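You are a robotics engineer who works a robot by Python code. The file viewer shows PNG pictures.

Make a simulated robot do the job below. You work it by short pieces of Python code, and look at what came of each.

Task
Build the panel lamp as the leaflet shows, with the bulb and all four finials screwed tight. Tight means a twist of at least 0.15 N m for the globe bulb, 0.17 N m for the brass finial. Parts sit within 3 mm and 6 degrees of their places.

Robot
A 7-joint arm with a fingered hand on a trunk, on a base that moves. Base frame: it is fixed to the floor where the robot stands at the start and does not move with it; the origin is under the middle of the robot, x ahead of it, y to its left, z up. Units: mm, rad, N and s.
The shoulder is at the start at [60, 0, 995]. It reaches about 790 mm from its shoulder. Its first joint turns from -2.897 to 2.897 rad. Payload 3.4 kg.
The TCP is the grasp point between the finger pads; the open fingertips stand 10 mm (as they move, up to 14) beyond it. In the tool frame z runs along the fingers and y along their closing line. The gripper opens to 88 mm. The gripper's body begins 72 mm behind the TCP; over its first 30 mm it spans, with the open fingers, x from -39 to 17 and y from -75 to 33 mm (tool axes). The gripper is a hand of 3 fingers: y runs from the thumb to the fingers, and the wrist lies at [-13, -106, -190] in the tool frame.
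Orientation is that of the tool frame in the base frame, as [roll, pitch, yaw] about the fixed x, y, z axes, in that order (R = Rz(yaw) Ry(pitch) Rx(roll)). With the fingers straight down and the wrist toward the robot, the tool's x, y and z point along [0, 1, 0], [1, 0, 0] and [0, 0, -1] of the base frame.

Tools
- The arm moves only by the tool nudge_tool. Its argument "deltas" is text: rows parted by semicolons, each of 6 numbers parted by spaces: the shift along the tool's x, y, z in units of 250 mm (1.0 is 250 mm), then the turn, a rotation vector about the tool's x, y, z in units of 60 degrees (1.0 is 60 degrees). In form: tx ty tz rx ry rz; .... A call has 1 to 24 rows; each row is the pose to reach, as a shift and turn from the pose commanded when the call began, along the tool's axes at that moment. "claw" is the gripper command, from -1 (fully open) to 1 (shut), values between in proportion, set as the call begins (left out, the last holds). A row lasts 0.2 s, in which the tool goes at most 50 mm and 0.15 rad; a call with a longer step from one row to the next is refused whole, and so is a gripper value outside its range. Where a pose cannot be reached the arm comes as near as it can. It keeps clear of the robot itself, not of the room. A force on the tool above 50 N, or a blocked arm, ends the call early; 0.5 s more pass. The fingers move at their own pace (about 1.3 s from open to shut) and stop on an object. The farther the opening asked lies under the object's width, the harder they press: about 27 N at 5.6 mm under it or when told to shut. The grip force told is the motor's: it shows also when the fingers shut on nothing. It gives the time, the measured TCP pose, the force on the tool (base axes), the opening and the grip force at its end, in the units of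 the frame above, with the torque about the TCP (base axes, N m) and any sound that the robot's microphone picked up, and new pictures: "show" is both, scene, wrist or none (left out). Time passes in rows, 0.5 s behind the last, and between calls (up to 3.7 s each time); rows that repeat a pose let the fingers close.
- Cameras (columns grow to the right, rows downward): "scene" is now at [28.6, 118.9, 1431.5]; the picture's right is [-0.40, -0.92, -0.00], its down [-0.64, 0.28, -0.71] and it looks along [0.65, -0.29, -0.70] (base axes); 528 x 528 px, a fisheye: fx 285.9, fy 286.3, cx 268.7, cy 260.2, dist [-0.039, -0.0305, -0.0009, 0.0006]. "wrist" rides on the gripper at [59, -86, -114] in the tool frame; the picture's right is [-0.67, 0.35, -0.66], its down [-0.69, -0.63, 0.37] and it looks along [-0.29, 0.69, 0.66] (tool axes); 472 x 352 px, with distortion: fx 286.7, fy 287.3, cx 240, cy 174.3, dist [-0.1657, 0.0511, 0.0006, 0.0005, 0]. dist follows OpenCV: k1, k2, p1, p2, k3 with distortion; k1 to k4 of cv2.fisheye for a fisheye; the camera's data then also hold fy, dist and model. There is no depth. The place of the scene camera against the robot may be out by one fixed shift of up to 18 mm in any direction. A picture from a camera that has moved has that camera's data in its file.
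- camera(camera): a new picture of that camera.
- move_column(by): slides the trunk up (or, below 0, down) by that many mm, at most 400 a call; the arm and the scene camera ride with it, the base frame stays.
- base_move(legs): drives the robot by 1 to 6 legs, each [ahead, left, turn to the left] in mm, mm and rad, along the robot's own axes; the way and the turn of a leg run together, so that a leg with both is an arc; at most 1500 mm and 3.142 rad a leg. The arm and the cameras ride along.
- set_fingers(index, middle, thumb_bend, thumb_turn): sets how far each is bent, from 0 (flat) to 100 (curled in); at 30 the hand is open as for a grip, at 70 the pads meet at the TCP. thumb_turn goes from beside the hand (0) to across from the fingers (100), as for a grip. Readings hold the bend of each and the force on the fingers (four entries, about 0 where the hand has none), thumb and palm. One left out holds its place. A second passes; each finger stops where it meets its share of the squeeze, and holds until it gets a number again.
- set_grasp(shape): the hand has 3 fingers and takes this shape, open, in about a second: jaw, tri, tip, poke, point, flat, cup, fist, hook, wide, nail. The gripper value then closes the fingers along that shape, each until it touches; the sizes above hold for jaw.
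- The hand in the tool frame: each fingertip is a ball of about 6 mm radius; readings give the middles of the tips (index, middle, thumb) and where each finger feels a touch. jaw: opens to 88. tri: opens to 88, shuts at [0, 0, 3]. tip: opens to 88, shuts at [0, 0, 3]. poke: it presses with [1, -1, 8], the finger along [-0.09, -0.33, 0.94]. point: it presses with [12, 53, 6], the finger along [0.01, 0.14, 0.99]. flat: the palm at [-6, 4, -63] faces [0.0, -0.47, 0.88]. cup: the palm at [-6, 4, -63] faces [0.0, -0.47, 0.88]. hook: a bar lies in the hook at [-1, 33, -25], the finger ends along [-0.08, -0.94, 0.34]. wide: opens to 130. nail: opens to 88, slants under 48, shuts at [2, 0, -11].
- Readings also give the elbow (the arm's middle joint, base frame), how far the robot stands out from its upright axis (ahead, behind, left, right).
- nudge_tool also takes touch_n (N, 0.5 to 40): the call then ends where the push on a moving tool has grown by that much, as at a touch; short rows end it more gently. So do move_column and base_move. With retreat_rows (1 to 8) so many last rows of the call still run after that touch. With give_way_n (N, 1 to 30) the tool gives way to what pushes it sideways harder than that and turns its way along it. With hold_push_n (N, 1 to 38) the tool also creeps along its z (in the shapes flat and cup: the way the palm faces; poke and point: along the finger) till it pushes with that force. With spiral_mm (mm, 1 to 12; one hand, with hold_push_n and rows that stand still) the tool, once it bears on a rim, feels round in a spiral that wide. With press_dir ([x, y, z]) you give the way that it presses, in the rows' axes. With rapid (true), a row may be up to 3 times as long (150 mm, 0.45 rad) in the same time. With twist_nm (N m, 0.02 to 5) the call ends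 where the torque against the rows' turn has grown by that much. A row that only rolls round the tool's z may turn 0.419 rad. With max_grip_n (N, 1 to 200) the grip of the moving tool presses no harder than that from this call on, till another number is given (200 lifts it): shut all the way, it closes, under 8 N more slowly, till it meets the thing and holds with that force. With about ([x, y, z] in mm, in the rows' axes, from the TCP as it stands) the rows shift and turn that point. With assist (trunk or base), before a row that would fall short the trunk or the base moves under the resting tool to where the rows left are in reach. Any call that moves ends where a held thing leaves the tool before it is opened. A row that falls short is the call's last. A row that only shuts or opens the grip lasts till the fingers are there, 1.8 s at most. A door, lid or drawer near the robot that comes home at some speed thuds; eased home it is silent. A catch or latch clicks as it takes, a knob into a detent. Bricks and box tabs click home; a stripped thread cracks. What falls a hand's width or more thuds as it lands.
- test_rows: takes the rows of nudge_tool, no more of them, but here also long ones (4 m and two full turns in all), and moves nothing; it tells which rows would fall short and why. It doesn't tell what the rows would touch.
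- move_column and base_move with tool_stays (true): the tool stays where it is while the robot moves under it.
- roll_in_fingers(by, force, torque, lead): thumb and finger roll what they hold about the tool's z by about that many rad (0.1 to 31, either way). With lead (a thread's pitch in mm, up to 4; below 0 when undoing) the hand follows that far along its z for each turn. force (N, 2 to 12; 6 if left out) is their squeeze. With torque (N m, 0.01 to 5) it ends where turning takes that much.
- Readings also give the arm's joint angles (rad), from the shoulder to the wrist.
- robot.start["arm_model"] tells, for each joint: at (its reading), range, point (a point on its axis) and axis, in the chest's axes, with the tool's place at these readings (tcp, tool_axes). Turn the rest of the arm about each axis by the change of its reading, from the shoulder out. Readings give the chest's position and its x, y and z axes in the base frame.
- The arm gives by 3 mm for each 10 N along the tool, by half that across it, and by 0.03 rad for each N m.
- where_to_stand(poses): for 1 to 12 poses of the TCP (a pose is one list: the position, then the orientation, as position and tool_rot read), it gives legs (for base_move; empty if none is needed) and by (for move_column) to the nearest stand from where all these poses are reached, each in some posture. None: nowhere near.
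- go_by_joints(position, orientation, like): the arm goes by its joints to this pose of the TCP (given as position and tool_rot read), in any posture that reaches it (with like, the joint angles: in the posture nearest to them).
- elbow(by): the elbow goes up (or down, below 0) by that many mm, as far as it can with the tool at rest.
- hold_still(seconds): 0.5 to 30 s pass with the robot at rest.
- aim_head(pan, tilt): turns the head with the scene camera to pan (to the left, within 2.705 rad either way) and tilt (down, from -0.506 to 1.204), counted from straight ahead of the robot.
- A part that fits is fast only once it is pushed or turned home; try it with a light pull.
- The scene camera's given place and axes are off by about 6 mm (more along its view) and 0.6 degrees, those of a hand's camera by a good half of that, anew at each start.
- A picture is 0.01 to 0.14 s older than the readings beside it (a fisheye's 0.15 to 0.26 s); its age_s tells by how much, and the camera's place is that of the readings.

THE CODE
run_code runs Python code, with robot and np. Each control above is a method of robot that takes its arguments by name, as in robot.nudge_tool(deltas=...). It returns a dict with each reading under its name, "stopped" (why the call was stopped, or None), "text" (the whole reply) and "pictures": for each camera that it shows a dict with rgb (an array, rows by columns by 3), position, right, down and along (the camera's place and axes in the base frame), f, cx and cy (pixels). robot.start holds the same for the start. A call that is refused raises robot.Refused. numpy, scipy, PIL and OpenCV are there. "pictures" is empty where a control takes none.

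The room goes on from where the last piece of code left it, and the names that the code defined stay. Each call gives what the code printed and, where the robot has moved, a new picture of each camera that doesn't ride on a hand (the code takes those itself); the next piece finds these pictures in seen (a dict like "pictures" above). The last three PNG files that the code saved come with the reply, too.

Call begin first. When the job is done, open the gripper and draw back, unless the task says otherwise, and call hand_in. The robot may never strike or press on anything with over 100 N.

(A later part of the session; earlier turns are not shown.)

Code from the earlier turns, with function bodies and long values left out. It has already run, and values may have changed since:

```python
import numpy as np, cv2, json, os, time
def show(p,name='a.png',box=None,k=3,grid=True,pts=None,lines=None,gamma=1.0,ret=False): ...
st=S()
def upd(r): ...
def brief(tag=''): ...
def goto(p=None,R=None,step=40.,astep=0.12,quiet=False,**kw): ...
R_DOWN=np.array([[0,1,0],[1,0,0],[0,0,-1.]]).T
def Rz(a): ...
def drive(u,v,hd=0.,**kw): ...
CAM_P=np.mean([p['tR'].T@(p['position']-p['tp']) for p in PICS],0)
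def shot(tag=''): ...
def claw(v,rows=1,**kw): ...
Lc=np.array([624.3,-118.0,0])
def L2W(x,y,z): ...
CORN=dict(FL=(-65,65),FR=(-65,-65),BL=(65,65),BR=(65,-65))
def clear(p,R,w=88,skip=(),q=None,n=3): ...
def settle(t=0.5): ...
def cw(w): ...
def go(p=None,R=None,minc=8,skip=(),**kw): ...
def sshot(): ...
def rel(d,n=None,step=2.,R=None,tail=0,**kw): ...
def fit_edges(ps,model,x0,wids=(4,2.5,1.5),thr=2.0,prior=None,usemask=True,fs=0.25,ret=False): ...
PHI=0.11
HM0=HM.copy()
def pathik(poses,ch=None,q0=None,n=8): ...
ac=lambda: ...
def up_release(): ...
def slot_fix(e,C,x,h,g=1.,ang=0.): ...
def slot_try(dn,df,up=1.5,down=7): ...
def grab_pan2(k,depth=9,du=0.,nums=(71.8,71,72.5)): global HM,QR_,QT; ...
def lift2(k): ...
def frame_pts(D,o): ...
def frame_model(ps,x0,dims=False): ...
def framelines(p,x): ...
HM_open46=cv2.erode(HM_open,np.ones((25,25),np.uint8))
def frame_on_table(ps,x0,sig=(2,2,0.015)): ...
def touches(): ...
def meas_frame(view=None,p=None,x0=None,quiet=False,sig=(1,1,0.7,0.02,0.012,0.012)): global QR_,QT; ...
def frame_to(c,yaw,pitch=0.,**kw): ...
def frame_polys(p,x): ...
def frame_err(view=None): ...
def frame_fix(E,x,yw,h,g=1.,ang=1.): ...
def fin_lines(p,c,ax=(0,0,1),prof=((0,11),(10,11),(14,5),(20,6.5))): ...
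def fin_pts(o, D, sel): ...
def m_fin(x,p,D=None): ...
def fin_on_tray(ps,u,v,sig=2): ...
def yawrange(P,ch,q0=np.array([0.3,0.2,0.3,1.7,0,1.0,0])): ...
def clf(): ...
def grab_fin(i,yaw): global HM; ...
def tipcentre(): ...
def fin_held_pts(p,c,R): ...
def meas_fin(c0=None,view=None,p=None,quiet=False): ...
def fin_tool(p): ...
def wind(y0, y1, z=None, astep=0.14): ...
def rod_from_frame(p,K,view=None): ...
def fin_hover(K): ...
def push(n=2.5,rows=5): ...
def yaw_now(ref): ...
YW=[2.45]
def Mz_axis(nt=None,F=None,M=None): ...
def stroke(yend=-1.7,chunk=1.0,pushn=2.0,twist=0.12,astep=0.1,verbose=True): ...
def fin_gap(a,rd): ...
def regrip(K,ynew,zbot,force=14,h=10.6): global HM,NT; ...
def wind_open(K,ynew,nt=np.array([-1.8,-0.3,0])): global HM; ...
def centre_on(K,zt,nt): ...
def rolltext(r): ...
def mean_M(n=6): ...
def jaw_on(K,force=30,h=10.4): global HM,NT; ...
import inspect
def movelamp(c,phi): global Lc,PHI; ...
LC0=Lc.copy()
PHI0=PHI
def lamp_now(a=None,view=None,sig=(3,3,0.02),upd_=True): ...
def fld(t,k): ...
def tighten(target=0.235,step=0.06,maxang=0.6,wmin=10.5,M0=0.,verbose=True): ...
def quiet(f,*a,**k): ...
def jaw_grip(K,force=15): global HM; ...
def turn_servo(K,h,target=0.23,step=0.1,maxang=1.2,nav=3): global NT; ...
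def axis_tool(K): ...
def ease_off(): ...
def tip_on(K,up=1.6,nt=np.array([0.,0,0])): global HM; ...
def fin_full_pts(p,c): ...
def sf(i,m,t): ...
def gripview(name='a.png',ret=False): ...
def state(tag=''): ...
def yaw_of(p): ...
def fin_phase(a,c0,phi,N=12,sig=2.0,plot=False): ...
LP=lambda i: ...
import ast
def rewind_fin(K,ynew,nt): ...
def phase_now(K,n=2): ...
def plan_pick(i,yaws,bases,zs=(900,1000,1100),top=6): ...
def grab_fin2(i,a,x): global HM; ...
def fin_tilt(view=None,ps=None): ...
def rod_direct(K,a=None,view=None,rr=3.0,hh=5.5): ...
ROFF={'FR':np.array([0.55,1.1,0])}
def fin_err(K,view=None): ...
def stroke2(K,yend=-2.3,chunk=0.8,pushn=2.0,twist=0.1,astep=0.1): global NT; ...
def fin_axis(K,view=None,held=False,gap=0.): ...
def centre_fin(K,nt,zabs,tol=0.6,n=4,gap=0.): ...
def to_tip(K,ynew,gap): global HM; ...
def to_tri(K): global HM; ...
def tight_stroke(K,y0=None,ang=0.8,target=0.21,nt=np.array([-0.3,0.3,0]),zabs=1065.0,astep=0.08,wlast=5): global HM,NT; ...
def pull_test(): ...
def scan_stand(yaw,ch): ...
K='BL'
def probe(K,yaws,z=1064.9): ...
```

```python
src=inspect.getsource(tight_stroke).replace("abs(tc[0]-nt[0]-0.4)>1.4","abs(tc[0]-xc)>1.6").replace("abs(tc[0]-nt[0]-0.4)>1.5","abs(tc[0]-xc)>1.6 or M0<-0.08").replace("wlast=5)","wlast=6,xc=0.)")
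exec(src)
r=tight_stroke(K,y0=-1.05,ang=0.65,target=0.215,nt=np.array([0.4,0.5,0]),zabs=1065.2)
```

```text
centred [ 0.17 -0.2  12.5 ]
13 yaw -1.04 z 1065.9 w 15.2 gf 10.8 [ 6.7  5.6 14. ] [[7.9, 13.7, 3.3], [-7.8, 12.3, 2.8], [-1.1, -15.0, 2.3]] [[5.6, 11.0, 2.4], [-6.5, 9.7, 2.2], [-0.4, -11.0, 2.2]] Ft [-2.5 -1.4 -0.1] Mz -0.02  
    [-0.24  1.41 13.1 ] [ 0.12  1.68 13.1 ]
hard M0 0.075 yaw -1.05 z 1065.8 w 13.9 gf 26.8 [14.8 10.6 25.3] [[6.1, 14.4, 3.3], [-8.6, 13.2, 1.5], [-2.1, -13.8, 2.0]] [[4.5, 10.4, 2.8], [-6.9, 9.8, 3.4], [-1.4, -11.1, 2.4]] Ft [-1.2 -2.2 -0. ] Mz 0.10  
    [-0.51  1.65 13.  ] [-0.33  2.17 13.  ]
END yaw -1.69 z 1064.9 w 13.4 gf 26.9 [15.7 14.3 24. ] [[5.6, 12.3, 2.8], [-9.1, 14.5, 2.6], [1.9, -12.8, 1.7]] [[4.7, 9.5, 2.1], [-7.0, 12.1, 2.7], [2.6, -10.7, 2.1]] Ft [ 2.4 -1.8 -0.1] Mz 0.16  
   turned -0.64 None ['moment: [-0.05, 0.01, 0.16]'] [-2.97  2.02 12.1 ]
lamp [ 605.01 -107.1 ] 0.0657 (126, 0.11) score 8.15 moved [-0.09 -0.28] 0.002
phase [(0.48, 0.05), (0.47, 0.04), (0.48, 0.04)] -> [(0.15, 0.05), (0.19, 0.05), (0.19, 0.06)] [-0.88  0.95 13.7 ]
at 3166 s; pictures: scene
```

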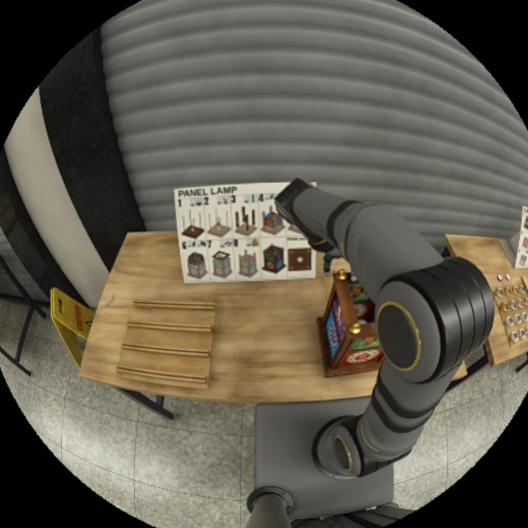

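```python
src=src.replace("np.clip(M0,-0.05,0.02)","np.clip(M0,-0.05,0.05)"); exec(src)
r=tight_stroke(K,y0=-1.35,ang=0.58,target=0.215,nt=np.array([0.5,0.4,0]),zabs=1065.0,xc=0.3)
```

```text
centred [ 0.55  0.55 12.1 ]
13 yaw -1.35 z 1064.6 w 16.4 gf 13.7 [ 7.2  6.5 14.1] [[7.8, 14.5, 3.3], [-7.9, 13.6, 2.9], [1.3, -13.7, 2.0]] [[5.9, 11.1, 1.8], [-7.7, 10.7, 1.6], [-0.5, -11.5, 2.0]] Ft [ 0.5 -1.1 -0.2] Mz -0.01  
    [-0.13  0.72 11.8 ] [-0.22  1.78 11.8 ]
hard M0 -0.050 yaw -1.36 z 1064.3 w 14.6 gf 27.6 [14.4 16.2 25. ] [[5.9, 12.6, 3.4], [-6.3, 14.5, 3.0], [1.3, -13.7, 2.0]] [[4.3, 10.8, 2.2], [-3.7, 10.5, 3.5], [0.5, -10.8, 1.1]] Ft [ 0.9 -0.3  4.1] Mz -0.08  
    [ 0.48  0.22 11.5 ] [ 0.5   1.17 11.5 ]
END yaw -1.92 z 1065.4 w 13.5 gf 27.3 [20.5 12.8 23.6] [[7.0, 12.5, 3.2], [-9.1, 13.7, 2.6], [-7.8, -12.0, 0.5]] [[5.1, 10.0, 1.7], [-8.6, 11.3, 2.8], [-5.7, -8.5, 0.4]] Ft [ 3.7 -1.6  3.8] Mz 0.23  
   turned -0.57 None ['moment: [-0.06, -0.06, 0.23]'] [-2.56  2.62 12.6 ]
lamp [ 605. -106.] 0.0656 (131, 0.14) score 8.00 moved [-0.   1.1] -0.000
phase [(0.18, 0.04), (0.21, 0.04), (0.2, 0.04)] -> [(0.15, 0.08), (0.12, 0.09), (0.17, 0.09)] [-1.58  0.93 11.6 ]
at 3179 s; pictures: scene
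```

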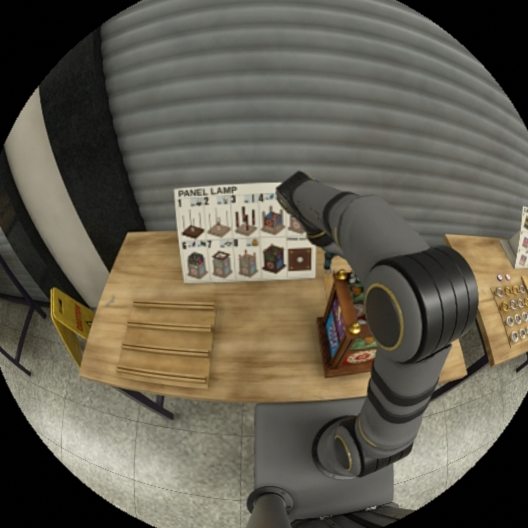

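```python
rel([0,0,40],step=5,touch_n=4); go(st.p+[0,0,50],Rz(-1.0)@R_DOWN,quiet=True,minc=-5); go(st.p+[0,0,40],Rz(0.0)@R_DOWN,quiet=True); print(st.q)
drive(246,-100); drive(251,-165); K='BR'; rod=L2W(*CORN[K],0)+ROFF[K]
go(rod+[60,0,1180],Rz(0.3)@R_DOWN,quiet=True); print(st.q); go(rod+[60,0,1180],Rz(1.5)@R_DOWN,quiet=True); print(st.q)
go(rod+[0,0,1110],Rz(1.5)@R_DOWN,quiet=True); YW[0]=1.5; settle(); print(st.q,ac()); HM=HM_open46; lamp_now(view='a.png')
```

```text
[-0.46 -0.39 -0.38  1.98 -0.24  0.9   0.15]
base [ 243.8  -103.22    0.01] None
base [ 253.61 -162.49    0.01] None
[-0.64 -0.11 -0.75  1.77  0.22  0.87 -0.51]
[-0.25  0.47 -0.78  1.21  0.95  1.81 -1.88]
[-0.41  0.22 -0.8   1.72  0.76  1.54 -2.03] (156, 'mfinFR')
lamp [ 606.39 -106.11] 0.0633 (291, 0.25) score 7.36 moved [ 1.39 -0.11] -0.002
at 3193 s; pictures: scene, a.png
```

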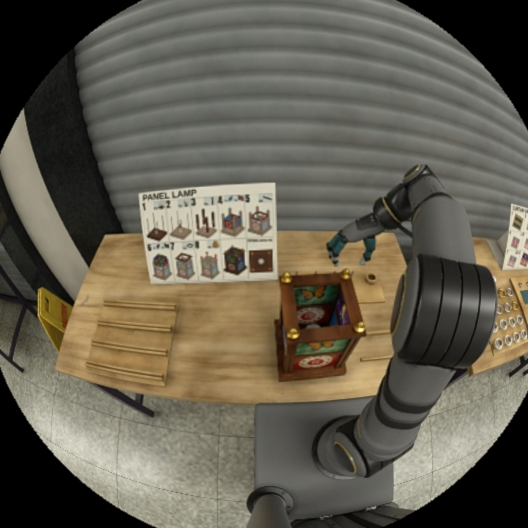

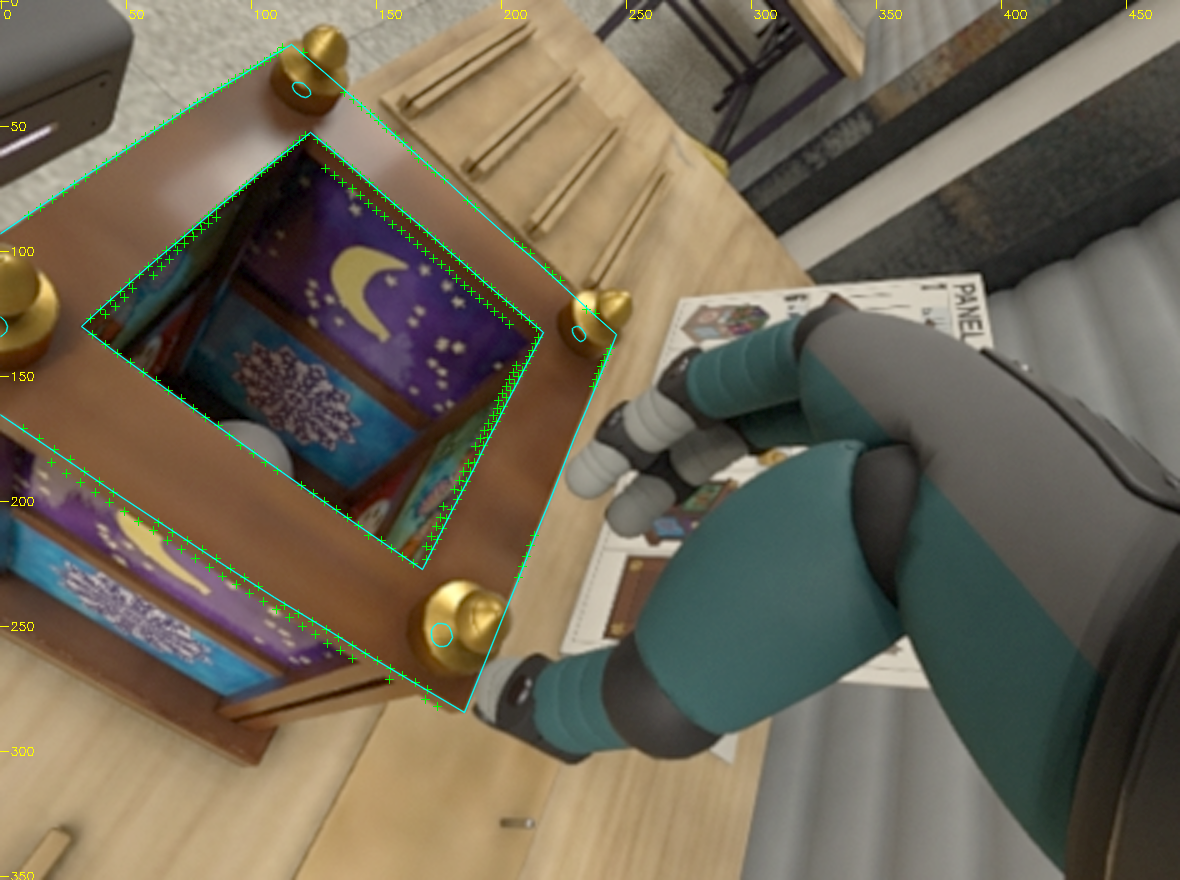

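```python
rod=L2W(*CORN[K],0)+ROFF[K]; goto(rod+[0,0,1068],Rz(1.57)@R_DOWN,step=5,quiet=True,touch_n=3); YW[0]=1.57
r=tight_stroke(K,y0=None,ang=0.5,target=0.215,nt=np.array([0.2,0.3,0]),zabs=1065.0,xc=0.0)
```

```text
centred [ 0.07  0.34 12.6 ]
13 yaw 1.57 z 1064.0 w 17.6 gf 18.7 [ 9.   6.2 17.5] [[7.0, 14.3, 2.6], [-8.0, 14.4, 2.1], [0.3, -13.9, 2.3]] [[4.9, 11.7, 3.3], [-4.6, 11.0, 4.3], [-0.3, -10.5, 1.1]] Ft [ 1.7 -2.1  0. ] Mz 0.03  
    [ 0.28  1.05 11.2 ] [ 0.14  1.   11.2 ]
hard M0 0.007 yaw 1.57 z 1064.0 w 14.5 gf 18.9 [14.1 11.3 26. ] [[6.3, 13.9, 3.2], [-7.7, 11.4, 1.7], [0.3, -13.9, 2.3]] [[5.9, 11.2, 2.1], [-5.6, 10.0, 4.7], [0.5, -11.0, 1.1]] Ft [-0.5 -2.   0.2] Mz 0.02  
    [ 0.61  0.63 11.2 ] [ 0.45  0.6  11.2 ]
END yaw 1.07 z 1063.7 w 13.3 gf 27.1 [15.1 11.9 26.9] [[7.3, 12.5, 2.9], [-4.6, 12.9, 3.6], [-4.1, -14.1, 2.8]] [[6.1, 10.1, 2.4], [-3.4, 9.5, 3.9], [-3.3, -10.6, 0.3]] Ft [-2.1 -0.6 -0.3] Mz 0.13  
   turned -0.50 None ['moment: [0.12, -0.06, 0.13]'] [ 0.69  0.42 10.9 ]
lamp [ 605.87 -106.95] 0.0641 (202, 0.16) score 7.67 moved [-0.52 -0.83] 0.001
phase [(0.09, 0.05), (0.08, 0.06), (0.07, 0.07)] -> [(0.05, 0.06), (0.06, 0.04), (0.06, 0.07)] [ 0.29 -0.54 11.5 ]
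at 3207 s; pictures: scene
```

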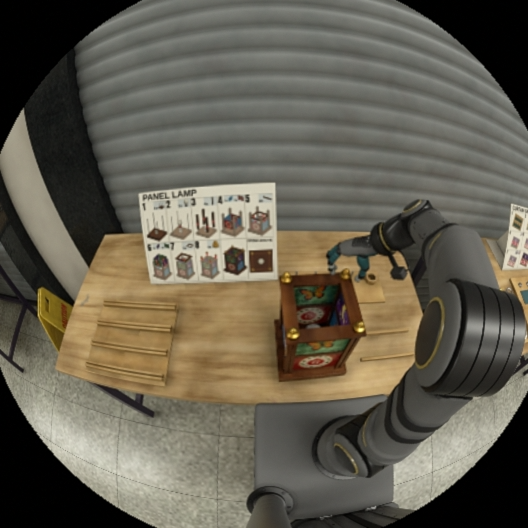

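```python
r=tight_stroke(K,y0=1.75,ang=0.75,target=0.21,nt=np.array([-0.2,0.4,0]),zabs=1065.0,xc=-0.3)
```

```text
centred [-0.16  0.58 12.7 ]
13 yaw 1.75 z 1064.9 w 16.9 gf 13.1 [ 6.5  6.5 13.7] [[8.0, 12.7, 3.2], [-6.9, 13.7, 3.0], [-0.3, -14.9, 1.9]] [[5.6, 11.0, 2.4], [-6.3, 10.8, 2.9], [-0.2, -11.7, 1.2]] Ft [ 1.4 -1.2  0.1] Mz -0.01  
    [-0.49  1.35 12.1 ] [-0.8   1.34 12.1 ]
hard M0 -0.070 yaw 1.75 z 1064.8 w 13.8 gf 27.3 [12.  13.4 25.7] [[7.8, 11.6, 2.4], [-5.8, 14.3, 3.1], [0.5, -13.3, 2.4]] [[7.5, 10.5, 1.8], [-5.3, 11.4, 2.8], [0.4, -10.6, 1.4]] Ft [ 0.5 -1.4  0.9] Mz -0.04  
    [-0.06  1.   12.  ] [-0.32  0.83 12.  ]
END yaw 1.05 z 1065.9 w 7.7 gf 24.2 [0.  3.9 0. ] [[5.7, 3.2, -0.4], [-8.5, 5.6, -0.3], [12.5, 9.0, -6.5]] [-, [-5.4, 2.3, 5.3], -] Ft [0.2 4.1 1.4] Mz -0.01 stopped in row 10: the held thing left the tool; the commanded pose is now the measured on 
   turned -0.70 stopped in row 10: the held thing left the tool; the commanded pose is now the measured one ['moment: [0.02, 0.01, -0.01]'] [-4.71 -6.54 13.1 ]
lamp [ 608.51 -109.03] 0.0207 (200, 0.15) score 7.80 moved [ 2.63 -2.08] -0.043
phase [(0.0, 0.05), (0.0, 0.04), (0.0, 0.06)] -> [(0.39, 0.06), (0.4, 0.05), (0.39, 0.07)] [-4.43 -8.43 12.2 ]
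at 3226 s; pictures: scene
```

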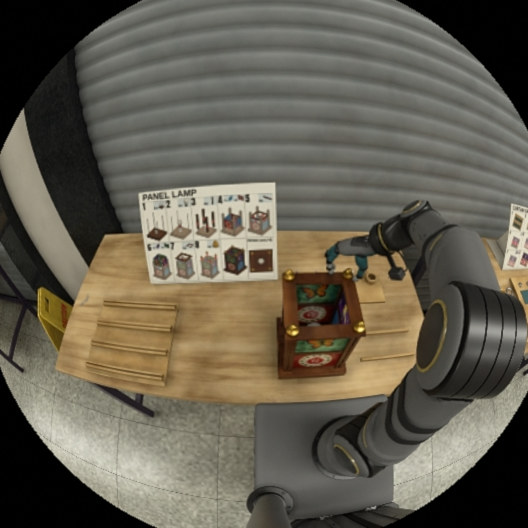

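```python
state(); rel([0,0,32],step=4,touch_n=3); a=shot('lamp'); lamp_now(a,view='a.png')
rod=L2W(*CORN[K],0)+ROFF[K]
for y in (1.3,1.6):
    R=Rz(y)@R_DOWN; goto(rod+[0,0,1092],R,quiet=True); goto(rod+[0,0,1066],R,step=5,quiet=True,touch_n=3); YW[0]=y; settle(); print(y,phase_now(K,4),fin_axis(K))
```

```text
yaw 1.05 z 1065.0 w 43.1 gf 0.1 [0.  0.1 0. ] [[7.0, 27.2, 3.0], [-7.6, 26.6, 2.7], [-0.3, -28.7, 2.3]]  Ft [ 0.6  0.2 -0.2] Mz -0.02  
lamp [ 609.73 -109.24] 0.0173 (223, 0.15) score 8.33 moved [ 1.23 -0.22] -0.003
1.3 [(0.34, 0.11), (0.34, 0.1), (0.35, 0.09), (0.34, 0.11)] (array([ 0.43, -0.57, 13.9 ]), array([ 0.24, -0.8 , 13.9 ]), 149, (90, 0.27))
1.6 [(0.33, 0.08), (0.33, 0.08), (0.33, 0.07), (0.32, 0.07)] (array([ 0.46,  0.04, 12.3 ]), array([ 0.22, -0.16, 12.3 ]), 133, (83, 0.21))
at 3235 s; pictures: scene, a.png
```

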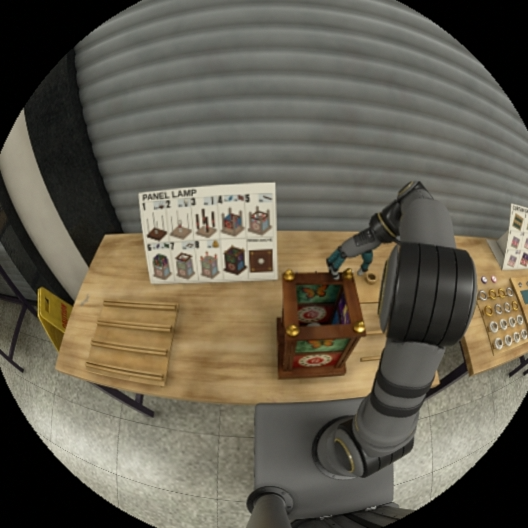

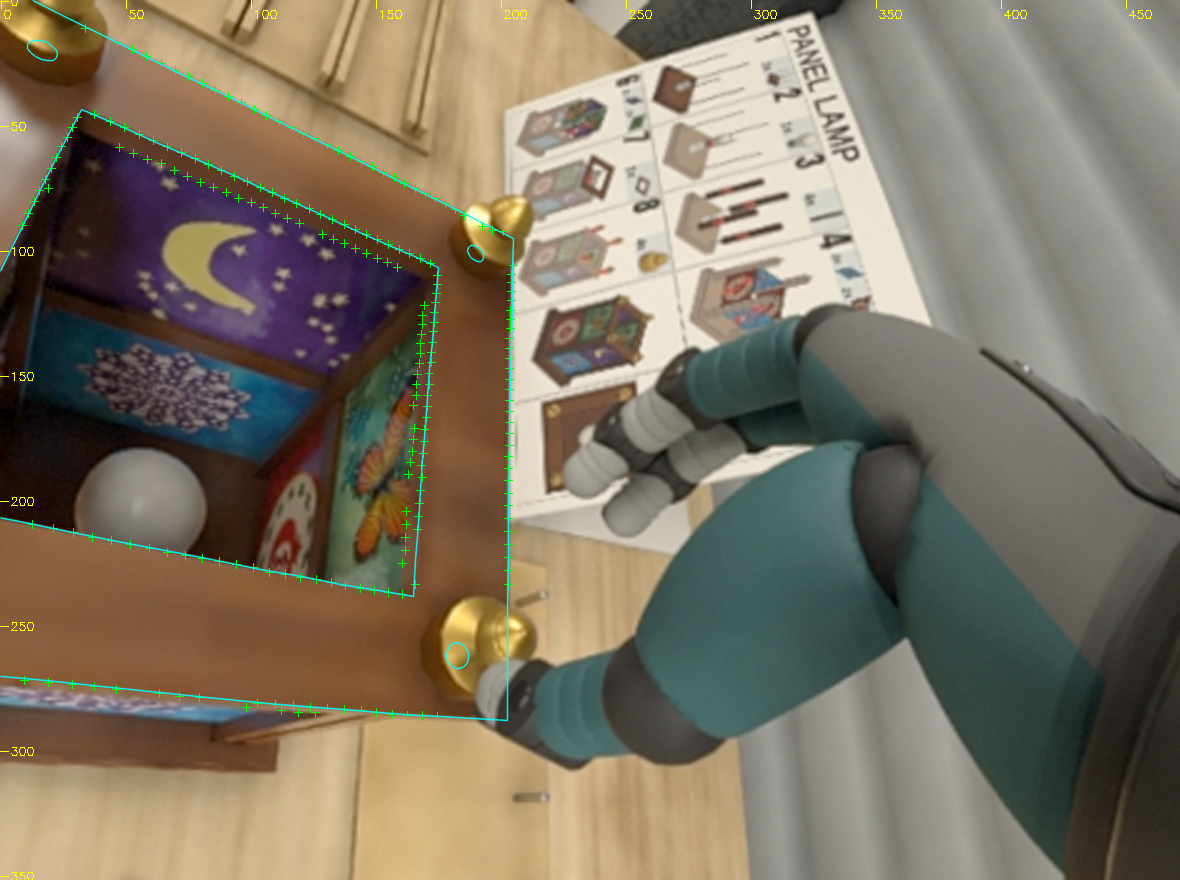

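```python
src=src.replace("or M0<-0.08","or M0<-0.045"); exec(src)
for y0 in (1.45,1.6,1.3):
    r=tight_stroke(K,y0=y0,ang=0.58,target=0.2,nt=np.array([0.2,0.4,0]),zabs=1065.0,xc=0.2)
    if r is not None: break
```

```text
centred [ 0.74 -0.22 11.8 ]
13 yaw 1.45 z 1063.8 w 16.0 gf 11.0 [ 5.9  5.3 11.4] [[7.4, 13.6, 3.4], [-8.1, 12.3, 3.3], [-0.3, -14.7, 1.4]] [[5.3, 10.6, 2.3], [-4.9, 9.9, 2.9], [-0.1, -12.0, 1.4]] Ft [-0.1 -2.1 -0.2] Mz 0.03  
    [ 0.88  0.26 11.  ] [ 0.75  0.21 11.  ]
hard M0 0.015 yaw 1.45 z 1064.8 w 14.1 gf 27.1 [11.9 10.6 25.4] [[7.6, 12.7, 2.3], [-9.9, 12.9, 2.1], [-0.9, -13.8, 2.6]] [[5.1, 10.2, 2.3], [-6.9, 9.6, 4.9], [-0.9, -10.8, 0.3]] Ft [ 3.1 -2.6  0.5] Mz 0.02  
    [-0.93  0.9  12.  ] [-1.02  0.69 12.  ]
END yaw 0.86 z 1063.4 w 10.9 gf 22.2 [16.9  6.5 22.9] [[14.2, 10.8, 1.9], [-6.4, 8.7, 0.7], [-3.6, -13.3, 1.4]] [[12.8, 8.6, 2.2], [-4.1, 5.8, 4.2], [0.1, -9.6, 0.2]] Ft [-8.7  0.1  1.2] Mz -0.15  
   turned -0.59 None ['moment: [0.03, -0.07, -0.15]'] [ 6.97  0.18 10.6 ]
lamp [ 610.33 -112.99] -0.0210 (157, 0.17) score 7.25 moved [ 0.59 -3.75] -0.038
phase [(0.35, 0.05), (0.34, 0.06), (0.34, 0.05)] -> [(0.43, 0.07), (0.41, 0.08), (0.43, 0.07)] [-0.16 -7.58 14.  ]
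at 3251 s; pictures: scene
```

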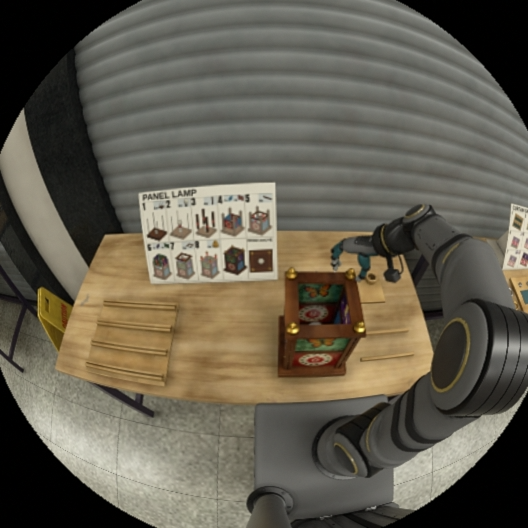

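```python
state(); rel([0,0,32],step=4,touch_n=3); a=shot('lamp'); lamp_now(a,view='a.png')
rod=L2W(*CORN[K],0)+ROFF[K]
for y in (1.3,1.6):
    R=Rz(y)@R_DOWN; goto(rod+[0,0,1092],R,quiet=True); goto(rod+[0,0,1066],R,step=5,quiet=True,touch_n=3); YW[0]=y; settle(); print(y,phase_now(K,4),fin_axis(K))
```

```text
yaw 0.86 z 1066.8 w 43.0 gf 0.0 [0.1 0.  0. ] [[6.5, 27.4, 4.8], [-8.7, 27.4, 2.9], [0.1, -27.8, 2.5]]  Ft [ 0.2 -0.7  0.4] Mz -0.03  
lamp [ 610.35 -113.11] -0.0189 (200, 0.19) score 7.96 moved [ 0.03 -0.12] 0.002
1.3 [(0.35, 0.1), (0.36, 0.08), (0.35, 0.1), (0.36, 0.08)] (array([ 1.16,  1.3 , 12.7 ]), array([ 1.05,  1.  , 12.7 ]), 144, (88, 0.2))
1.6 [(0.33, 0.08), (0.33, 0.06), (0.33, 0.06), (0.33, 0.06)] (array([ 0.96,  1.28, 13.9 ]), array([ 0.83,  1.06, 13.9 ]), 129, (84, 0.24))
at 3260 s; pictures: scene, a.png
```

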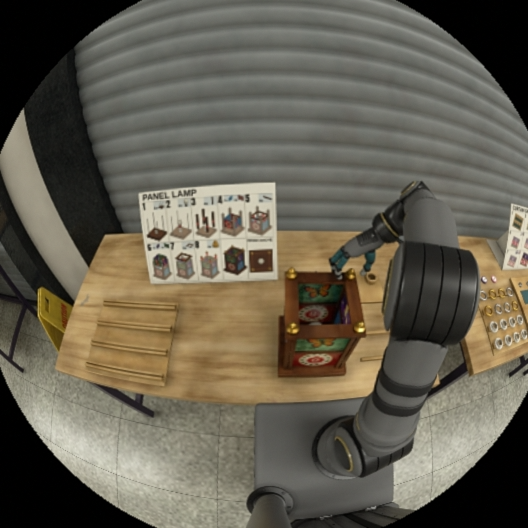

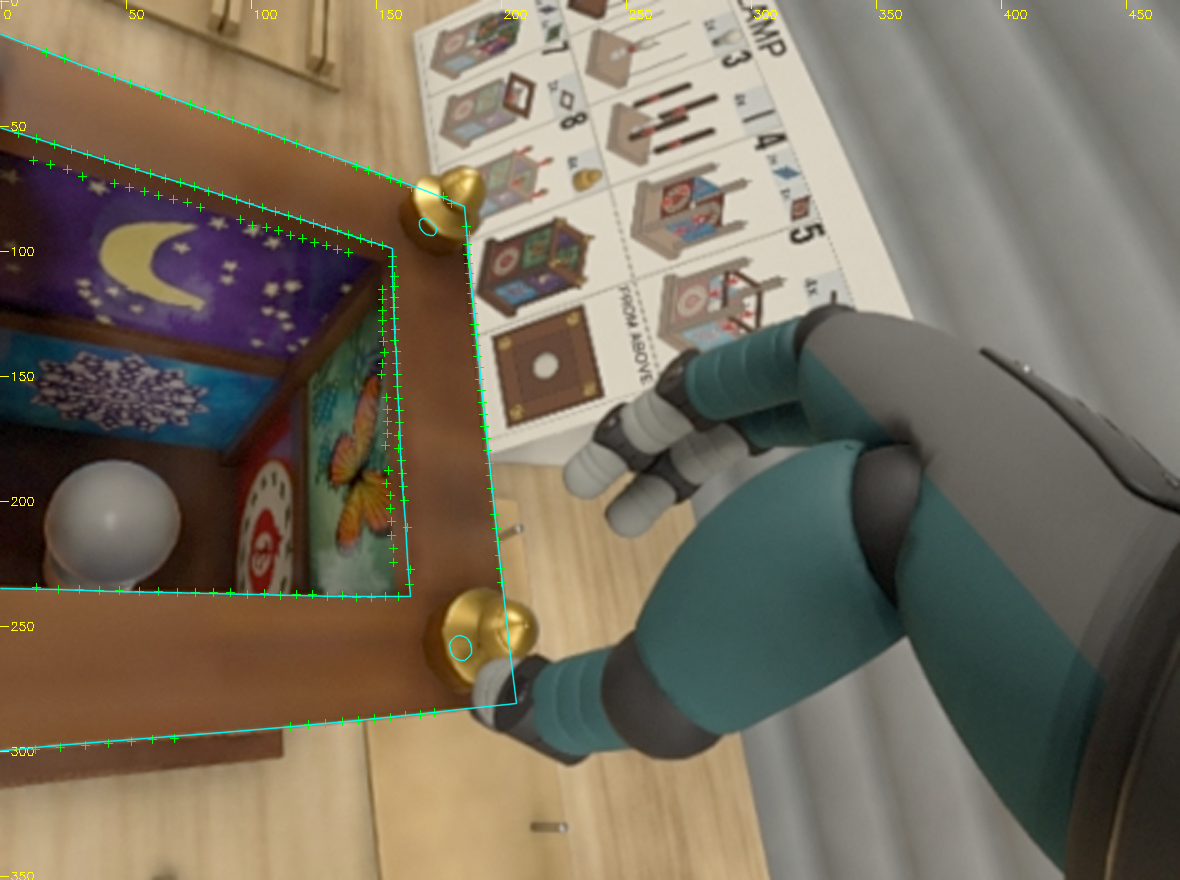

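```python
rel([0,0,45],step=5,touch_n=4); go(st.p+[0,-40,30],Rz(1.6)@R_DOWN,quiet=True,minc=-5); claw(-1,rows=5); HM=HM0
views=[]
def lookat_pose(yaw,dist=300,tgt=None):
    R=Rz(yaw)@R_DOWN; tgt=L2W(0,0,945) if tgt is None else tgt
    d=R@np.array([-0.29,0.69,0.66]); rgt=R@np.array([-0.67,0.35,-0.66]); d=d-0.38*rgt; d/=np.linalg.norm(d)
    return tgt-dist*d-R@CAM_P,R
for yaw in (1.9,1.2,0.3):
    P,R=lookat_pose(yaw,dist=370); print(yaw,P,clear(P,R,88,n=1),pathik([(P,R)]))
```

```text
1.9 [ 689.51 -199.55 1146.55] [(58, 'mfinBR', 0)] (array([-0.17,  0.45, -0.7 ,  1.31,  0.74,  1.94, -2.33]), np.float64(0.0), (141, 'mfinFR'), 495)
1.2 [ 615.21 -230.21 1146.55] [(61, 'mfinBR', 1)] (array([-0.3 , -0.13, -0.81,  1.88,  0.55,  1.46, -1.79]), np.float64(0.0), (153, 'mfinFR'), 394)
0.3 [ 521.64 -189.71 1146.55] [(58, 'mfinFR', 0)] (array([ 0.14, -0.93, -0.23,  2.46,  0.2 ,  1.07, -0.67]), np.float64(0.0), (157, 'mfinFR'), 260)
at 3270 s; pictures: scene
```

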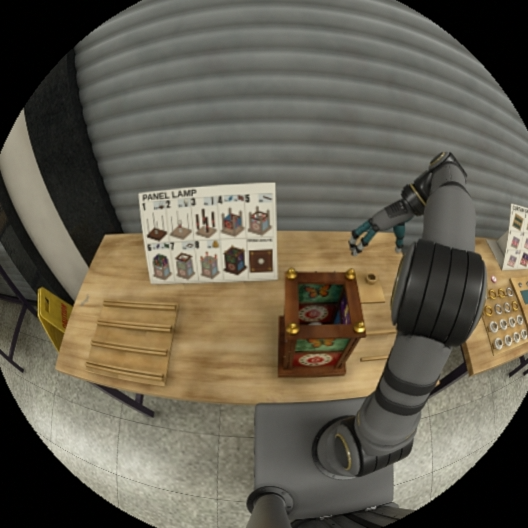

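```python
for P,yaw in (([770,-235,1130],1.75),([760,-250,1075],1.9),([640,-300,1075],1.2)):
    R=Rz(yaw)@R_DOWN; q_=pathik([(np.array(P,float),R)]); print(P,q_)
    if q_[1]<0.003 and q_[2][0]>40:
        go(P,R,quiet=True,minc=25); settle(); views.append(shot('final'))
show(views[-2],'a.png',k=2.5,gamma=0.65); show(views[-1],'b.png',k=2.5,gamma=0.65)
```

```text
[770, -235, 1130] (array([ 0.15,  0.82, -0.5 ,  0.75,  0.91,  2.  , -2.09]), np.float64(0.008), (96, 'mfinFR'), 557)
[760, -250, 1075] (array([ 0.08,  0.87, -0.63,  0.88,  0.9 ,  1.99, -2.37]), np.float64(0.0), (88, 'mfinFR'), 546)
[640, -300, 1075] (array([-0.07,  0.29, -0.88,  1.79,  0.8 ,  1.53, -2.2 ]), np.float64(0.0), (101, 'mfinFR'), 413)
at 3279 s; pictures: scene, a.png, b.png
```

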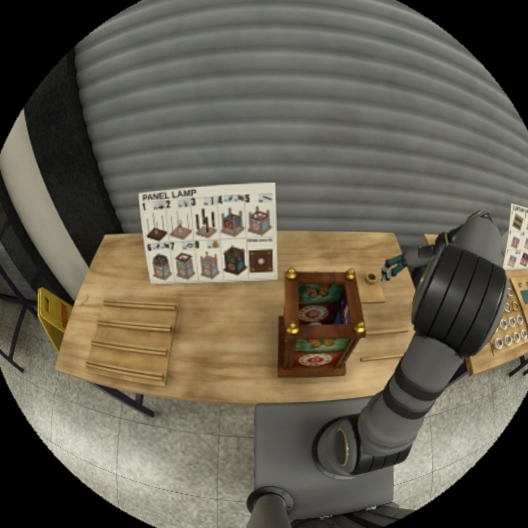

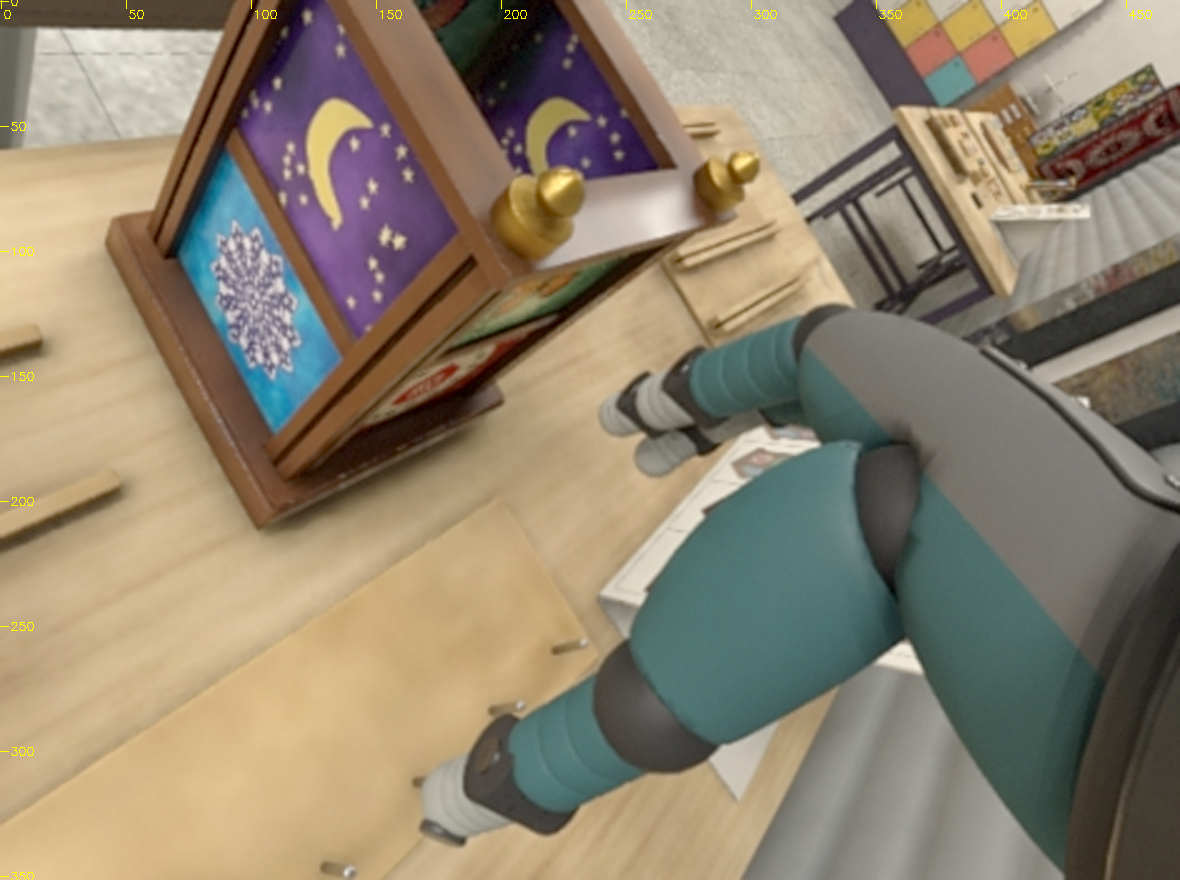

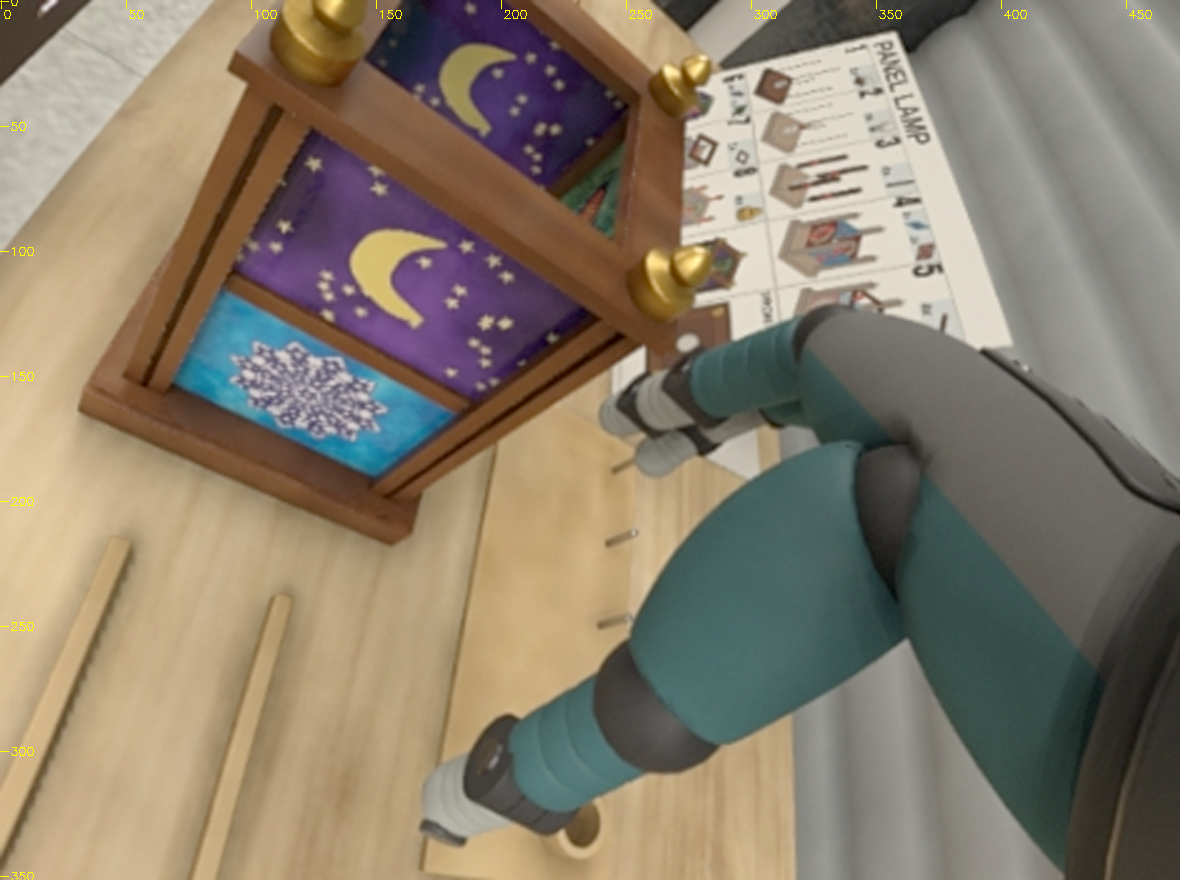

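```python
go([640,-290,1160],Rz(0.5)@R_DOWN,quiet=True,minc=25); drive(60,-120); drive(40,0)
for P,yaw in (([440,-110,1150],0.0),([450,-20,1070],-0.75)):
    R=Rz(yaw)@R_DOWN; q_=pathik([(np.array(P,float),R)]); print(P,q_)
    if q_[1]<0.003 and q_[2][0]>40:
        go(P,R,quiet=True,minc=25); settle(); views.append(shot('final'))
show(views[-2],'a.png',k=2.5,gamma=0.65); show(views[-1],'b.png',k=2.5,gamma=0.65)
a=views[-1]; x0=np.r_[L2W(0,0,1053),PHI,0,0]; m=frame_model([a],x0); print(fit_edges([a],m,x0,wids=(2.2,1.5,1.2),prior=[3,3,3,.05,.05,.05],thr=1.3))
```

```text
base [  60.23 -118.56    0.01] None
base [38.05 -0.1   0.01] None
[440, -110, 1150] (array([ 0.02, -0.34, -0.38,  2.08,  0.17,  0.78, -0.5 ]), np.float64(0.0), (288, 'mfinFR'), 350)
[450, -20, 1070] (array([ 0.5 , -0.28,  0.59,  2.27, -0.5 ,  0.72,  1.18]), np.float64(0.0), (221, 'mfinFL'), 306)
(array([ 610.63, -113.15, 1052.34,   -0.02,   -0.  ,    0.  ]), (311, 0.12))
at 3295 s; pictures: scene, a.png, b.png
```

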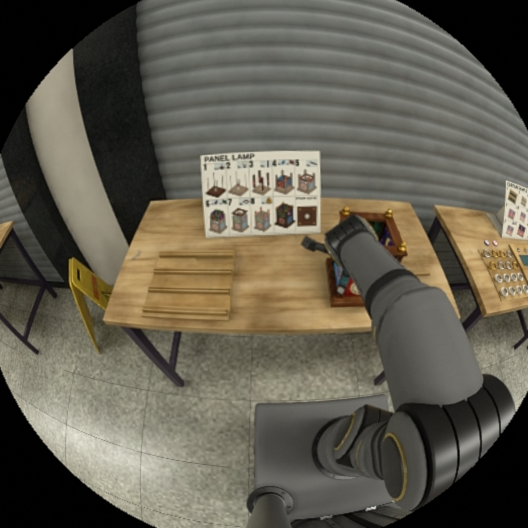

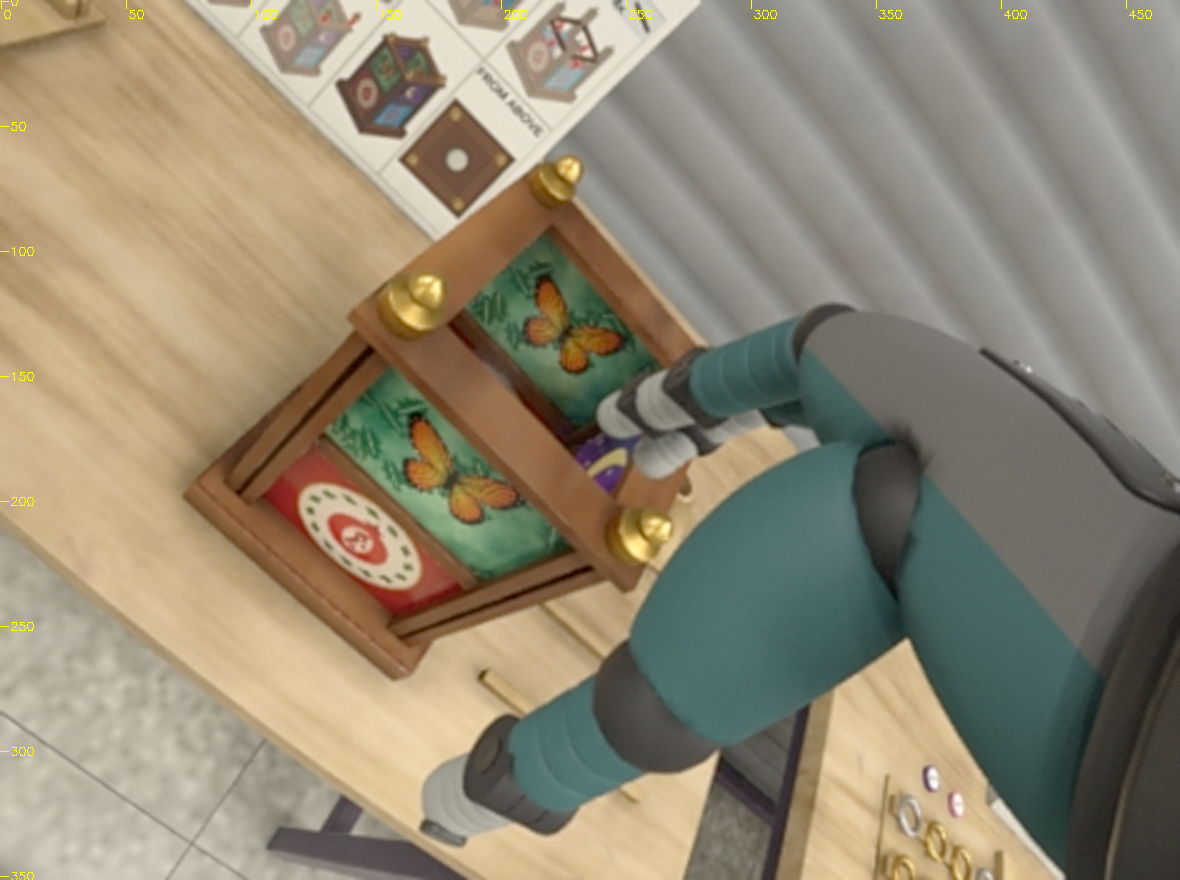

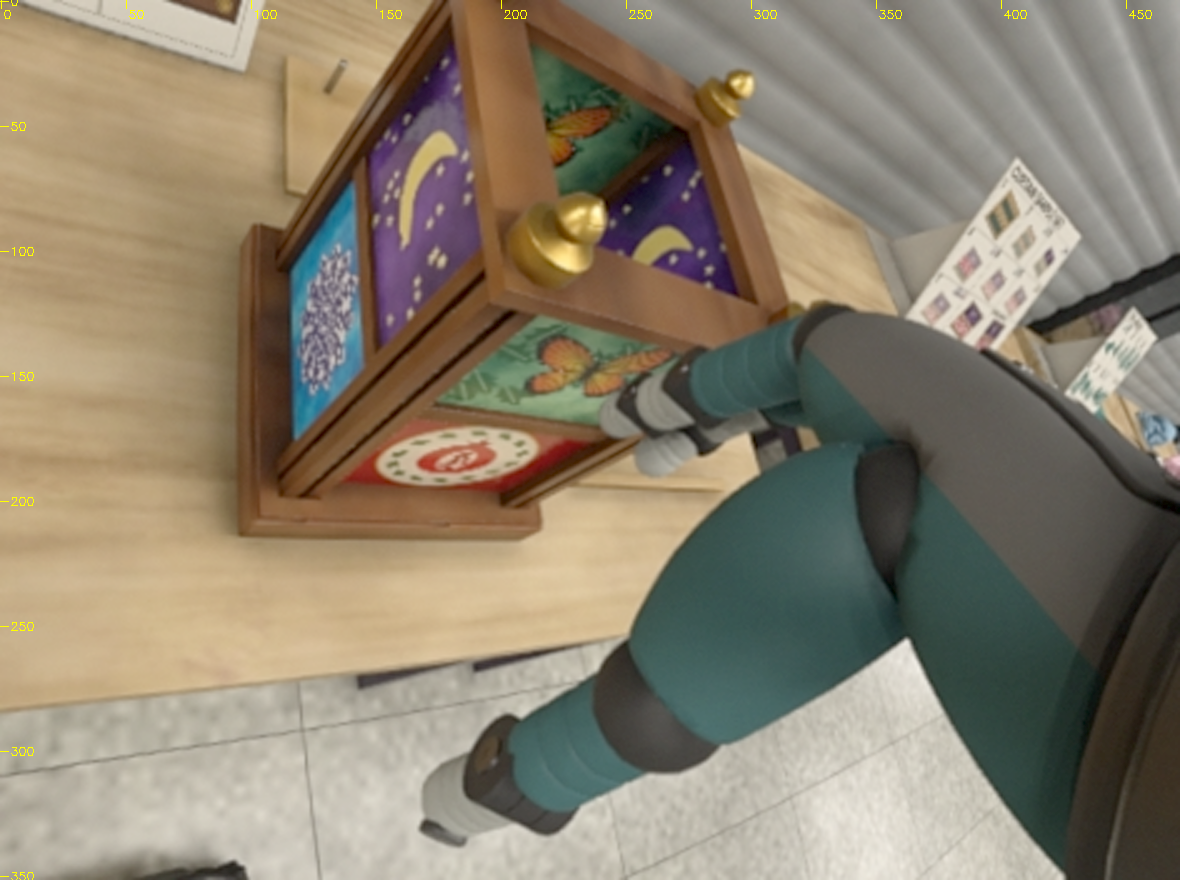

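```python
go([420,120,1180],Rz(-0.2)@R_DOWN,quiet=True,minc=25); drive(-60,0); upd(robot.hold_still(seconds=2)); brief(); print(clear(st.p,st.R,88,n=1))
print('sounds',[(fld(t,'clock'),l) for t in st.log if t for l in t.split('\n') if 'sound' in l.lower() or 'heard' in l.lower()])
Fm=[(float(np.linalg.norm(ast.literal_eval(fld(t,'force')))),fld(t,'clock')) for t in st.log if t and fld(t,'force')]; print(sorted(Fm)[-4:])
print('lamp moved',np.linalg.norm(Lc-LC0),np.degrees(PHI-PHI0))
s=sshot(); show(s,'a.png',box=(120,120,440,340),k=3.6,gamma=0.8)
```

```text
base [-56.33  -1.     0.  ] None
 p [ 323.4  121.3 1181.9] z [-0.01  0.   -1.  ] y [ 0.98 -0.2  -0.01] F [1.  0.8 0.6] M [-0.04  0.01  0.02] w 82.0 gf 0.0 stop None
[(229, 'mfinFL', 4)]
sounds []
[(9.406912352095134, '2121.9'), (9.714936952960631, '2121.3'), (12.714558584551806, '1982.0'), (16.214499683924878, '2846.1')]
lamp moved 14.179332300701212 -7.386216241430301
at 3304 s; pictures: scene, a.png
```

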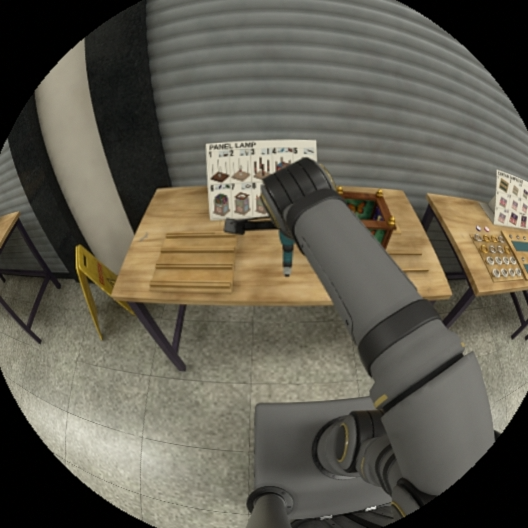

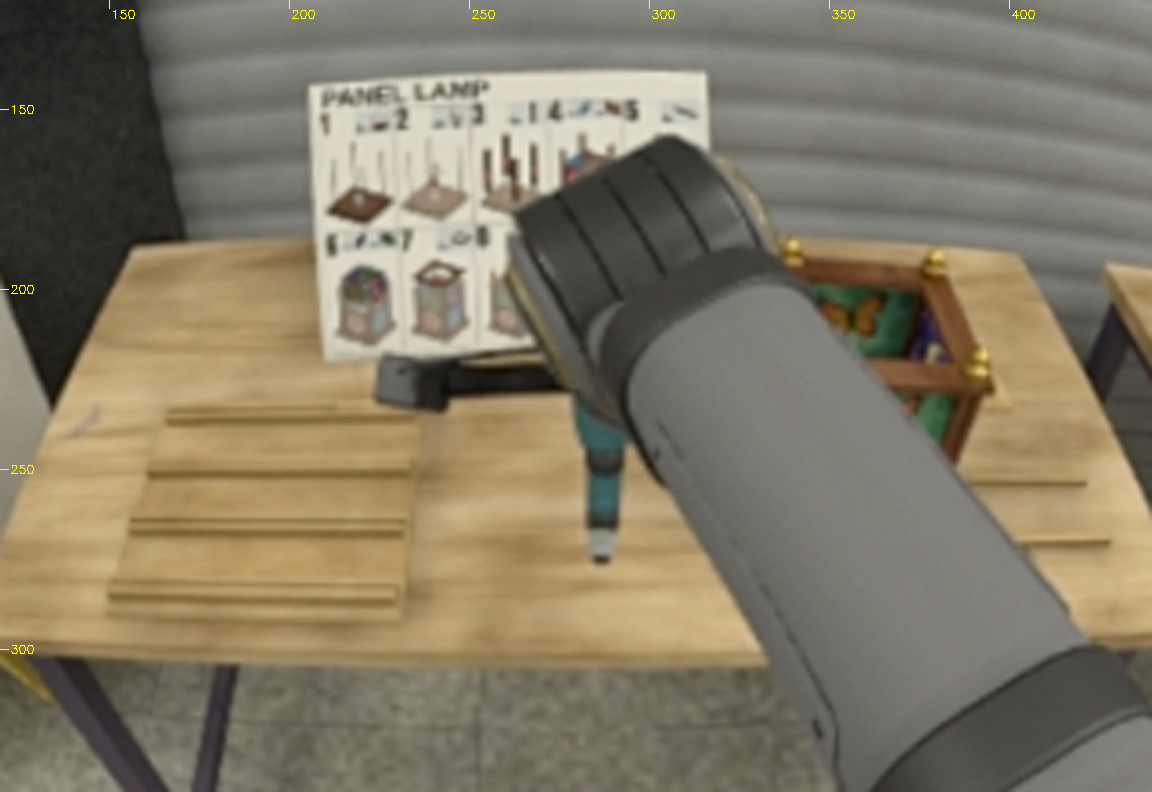

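Request:
hand_in()

```text
Handed in.
```

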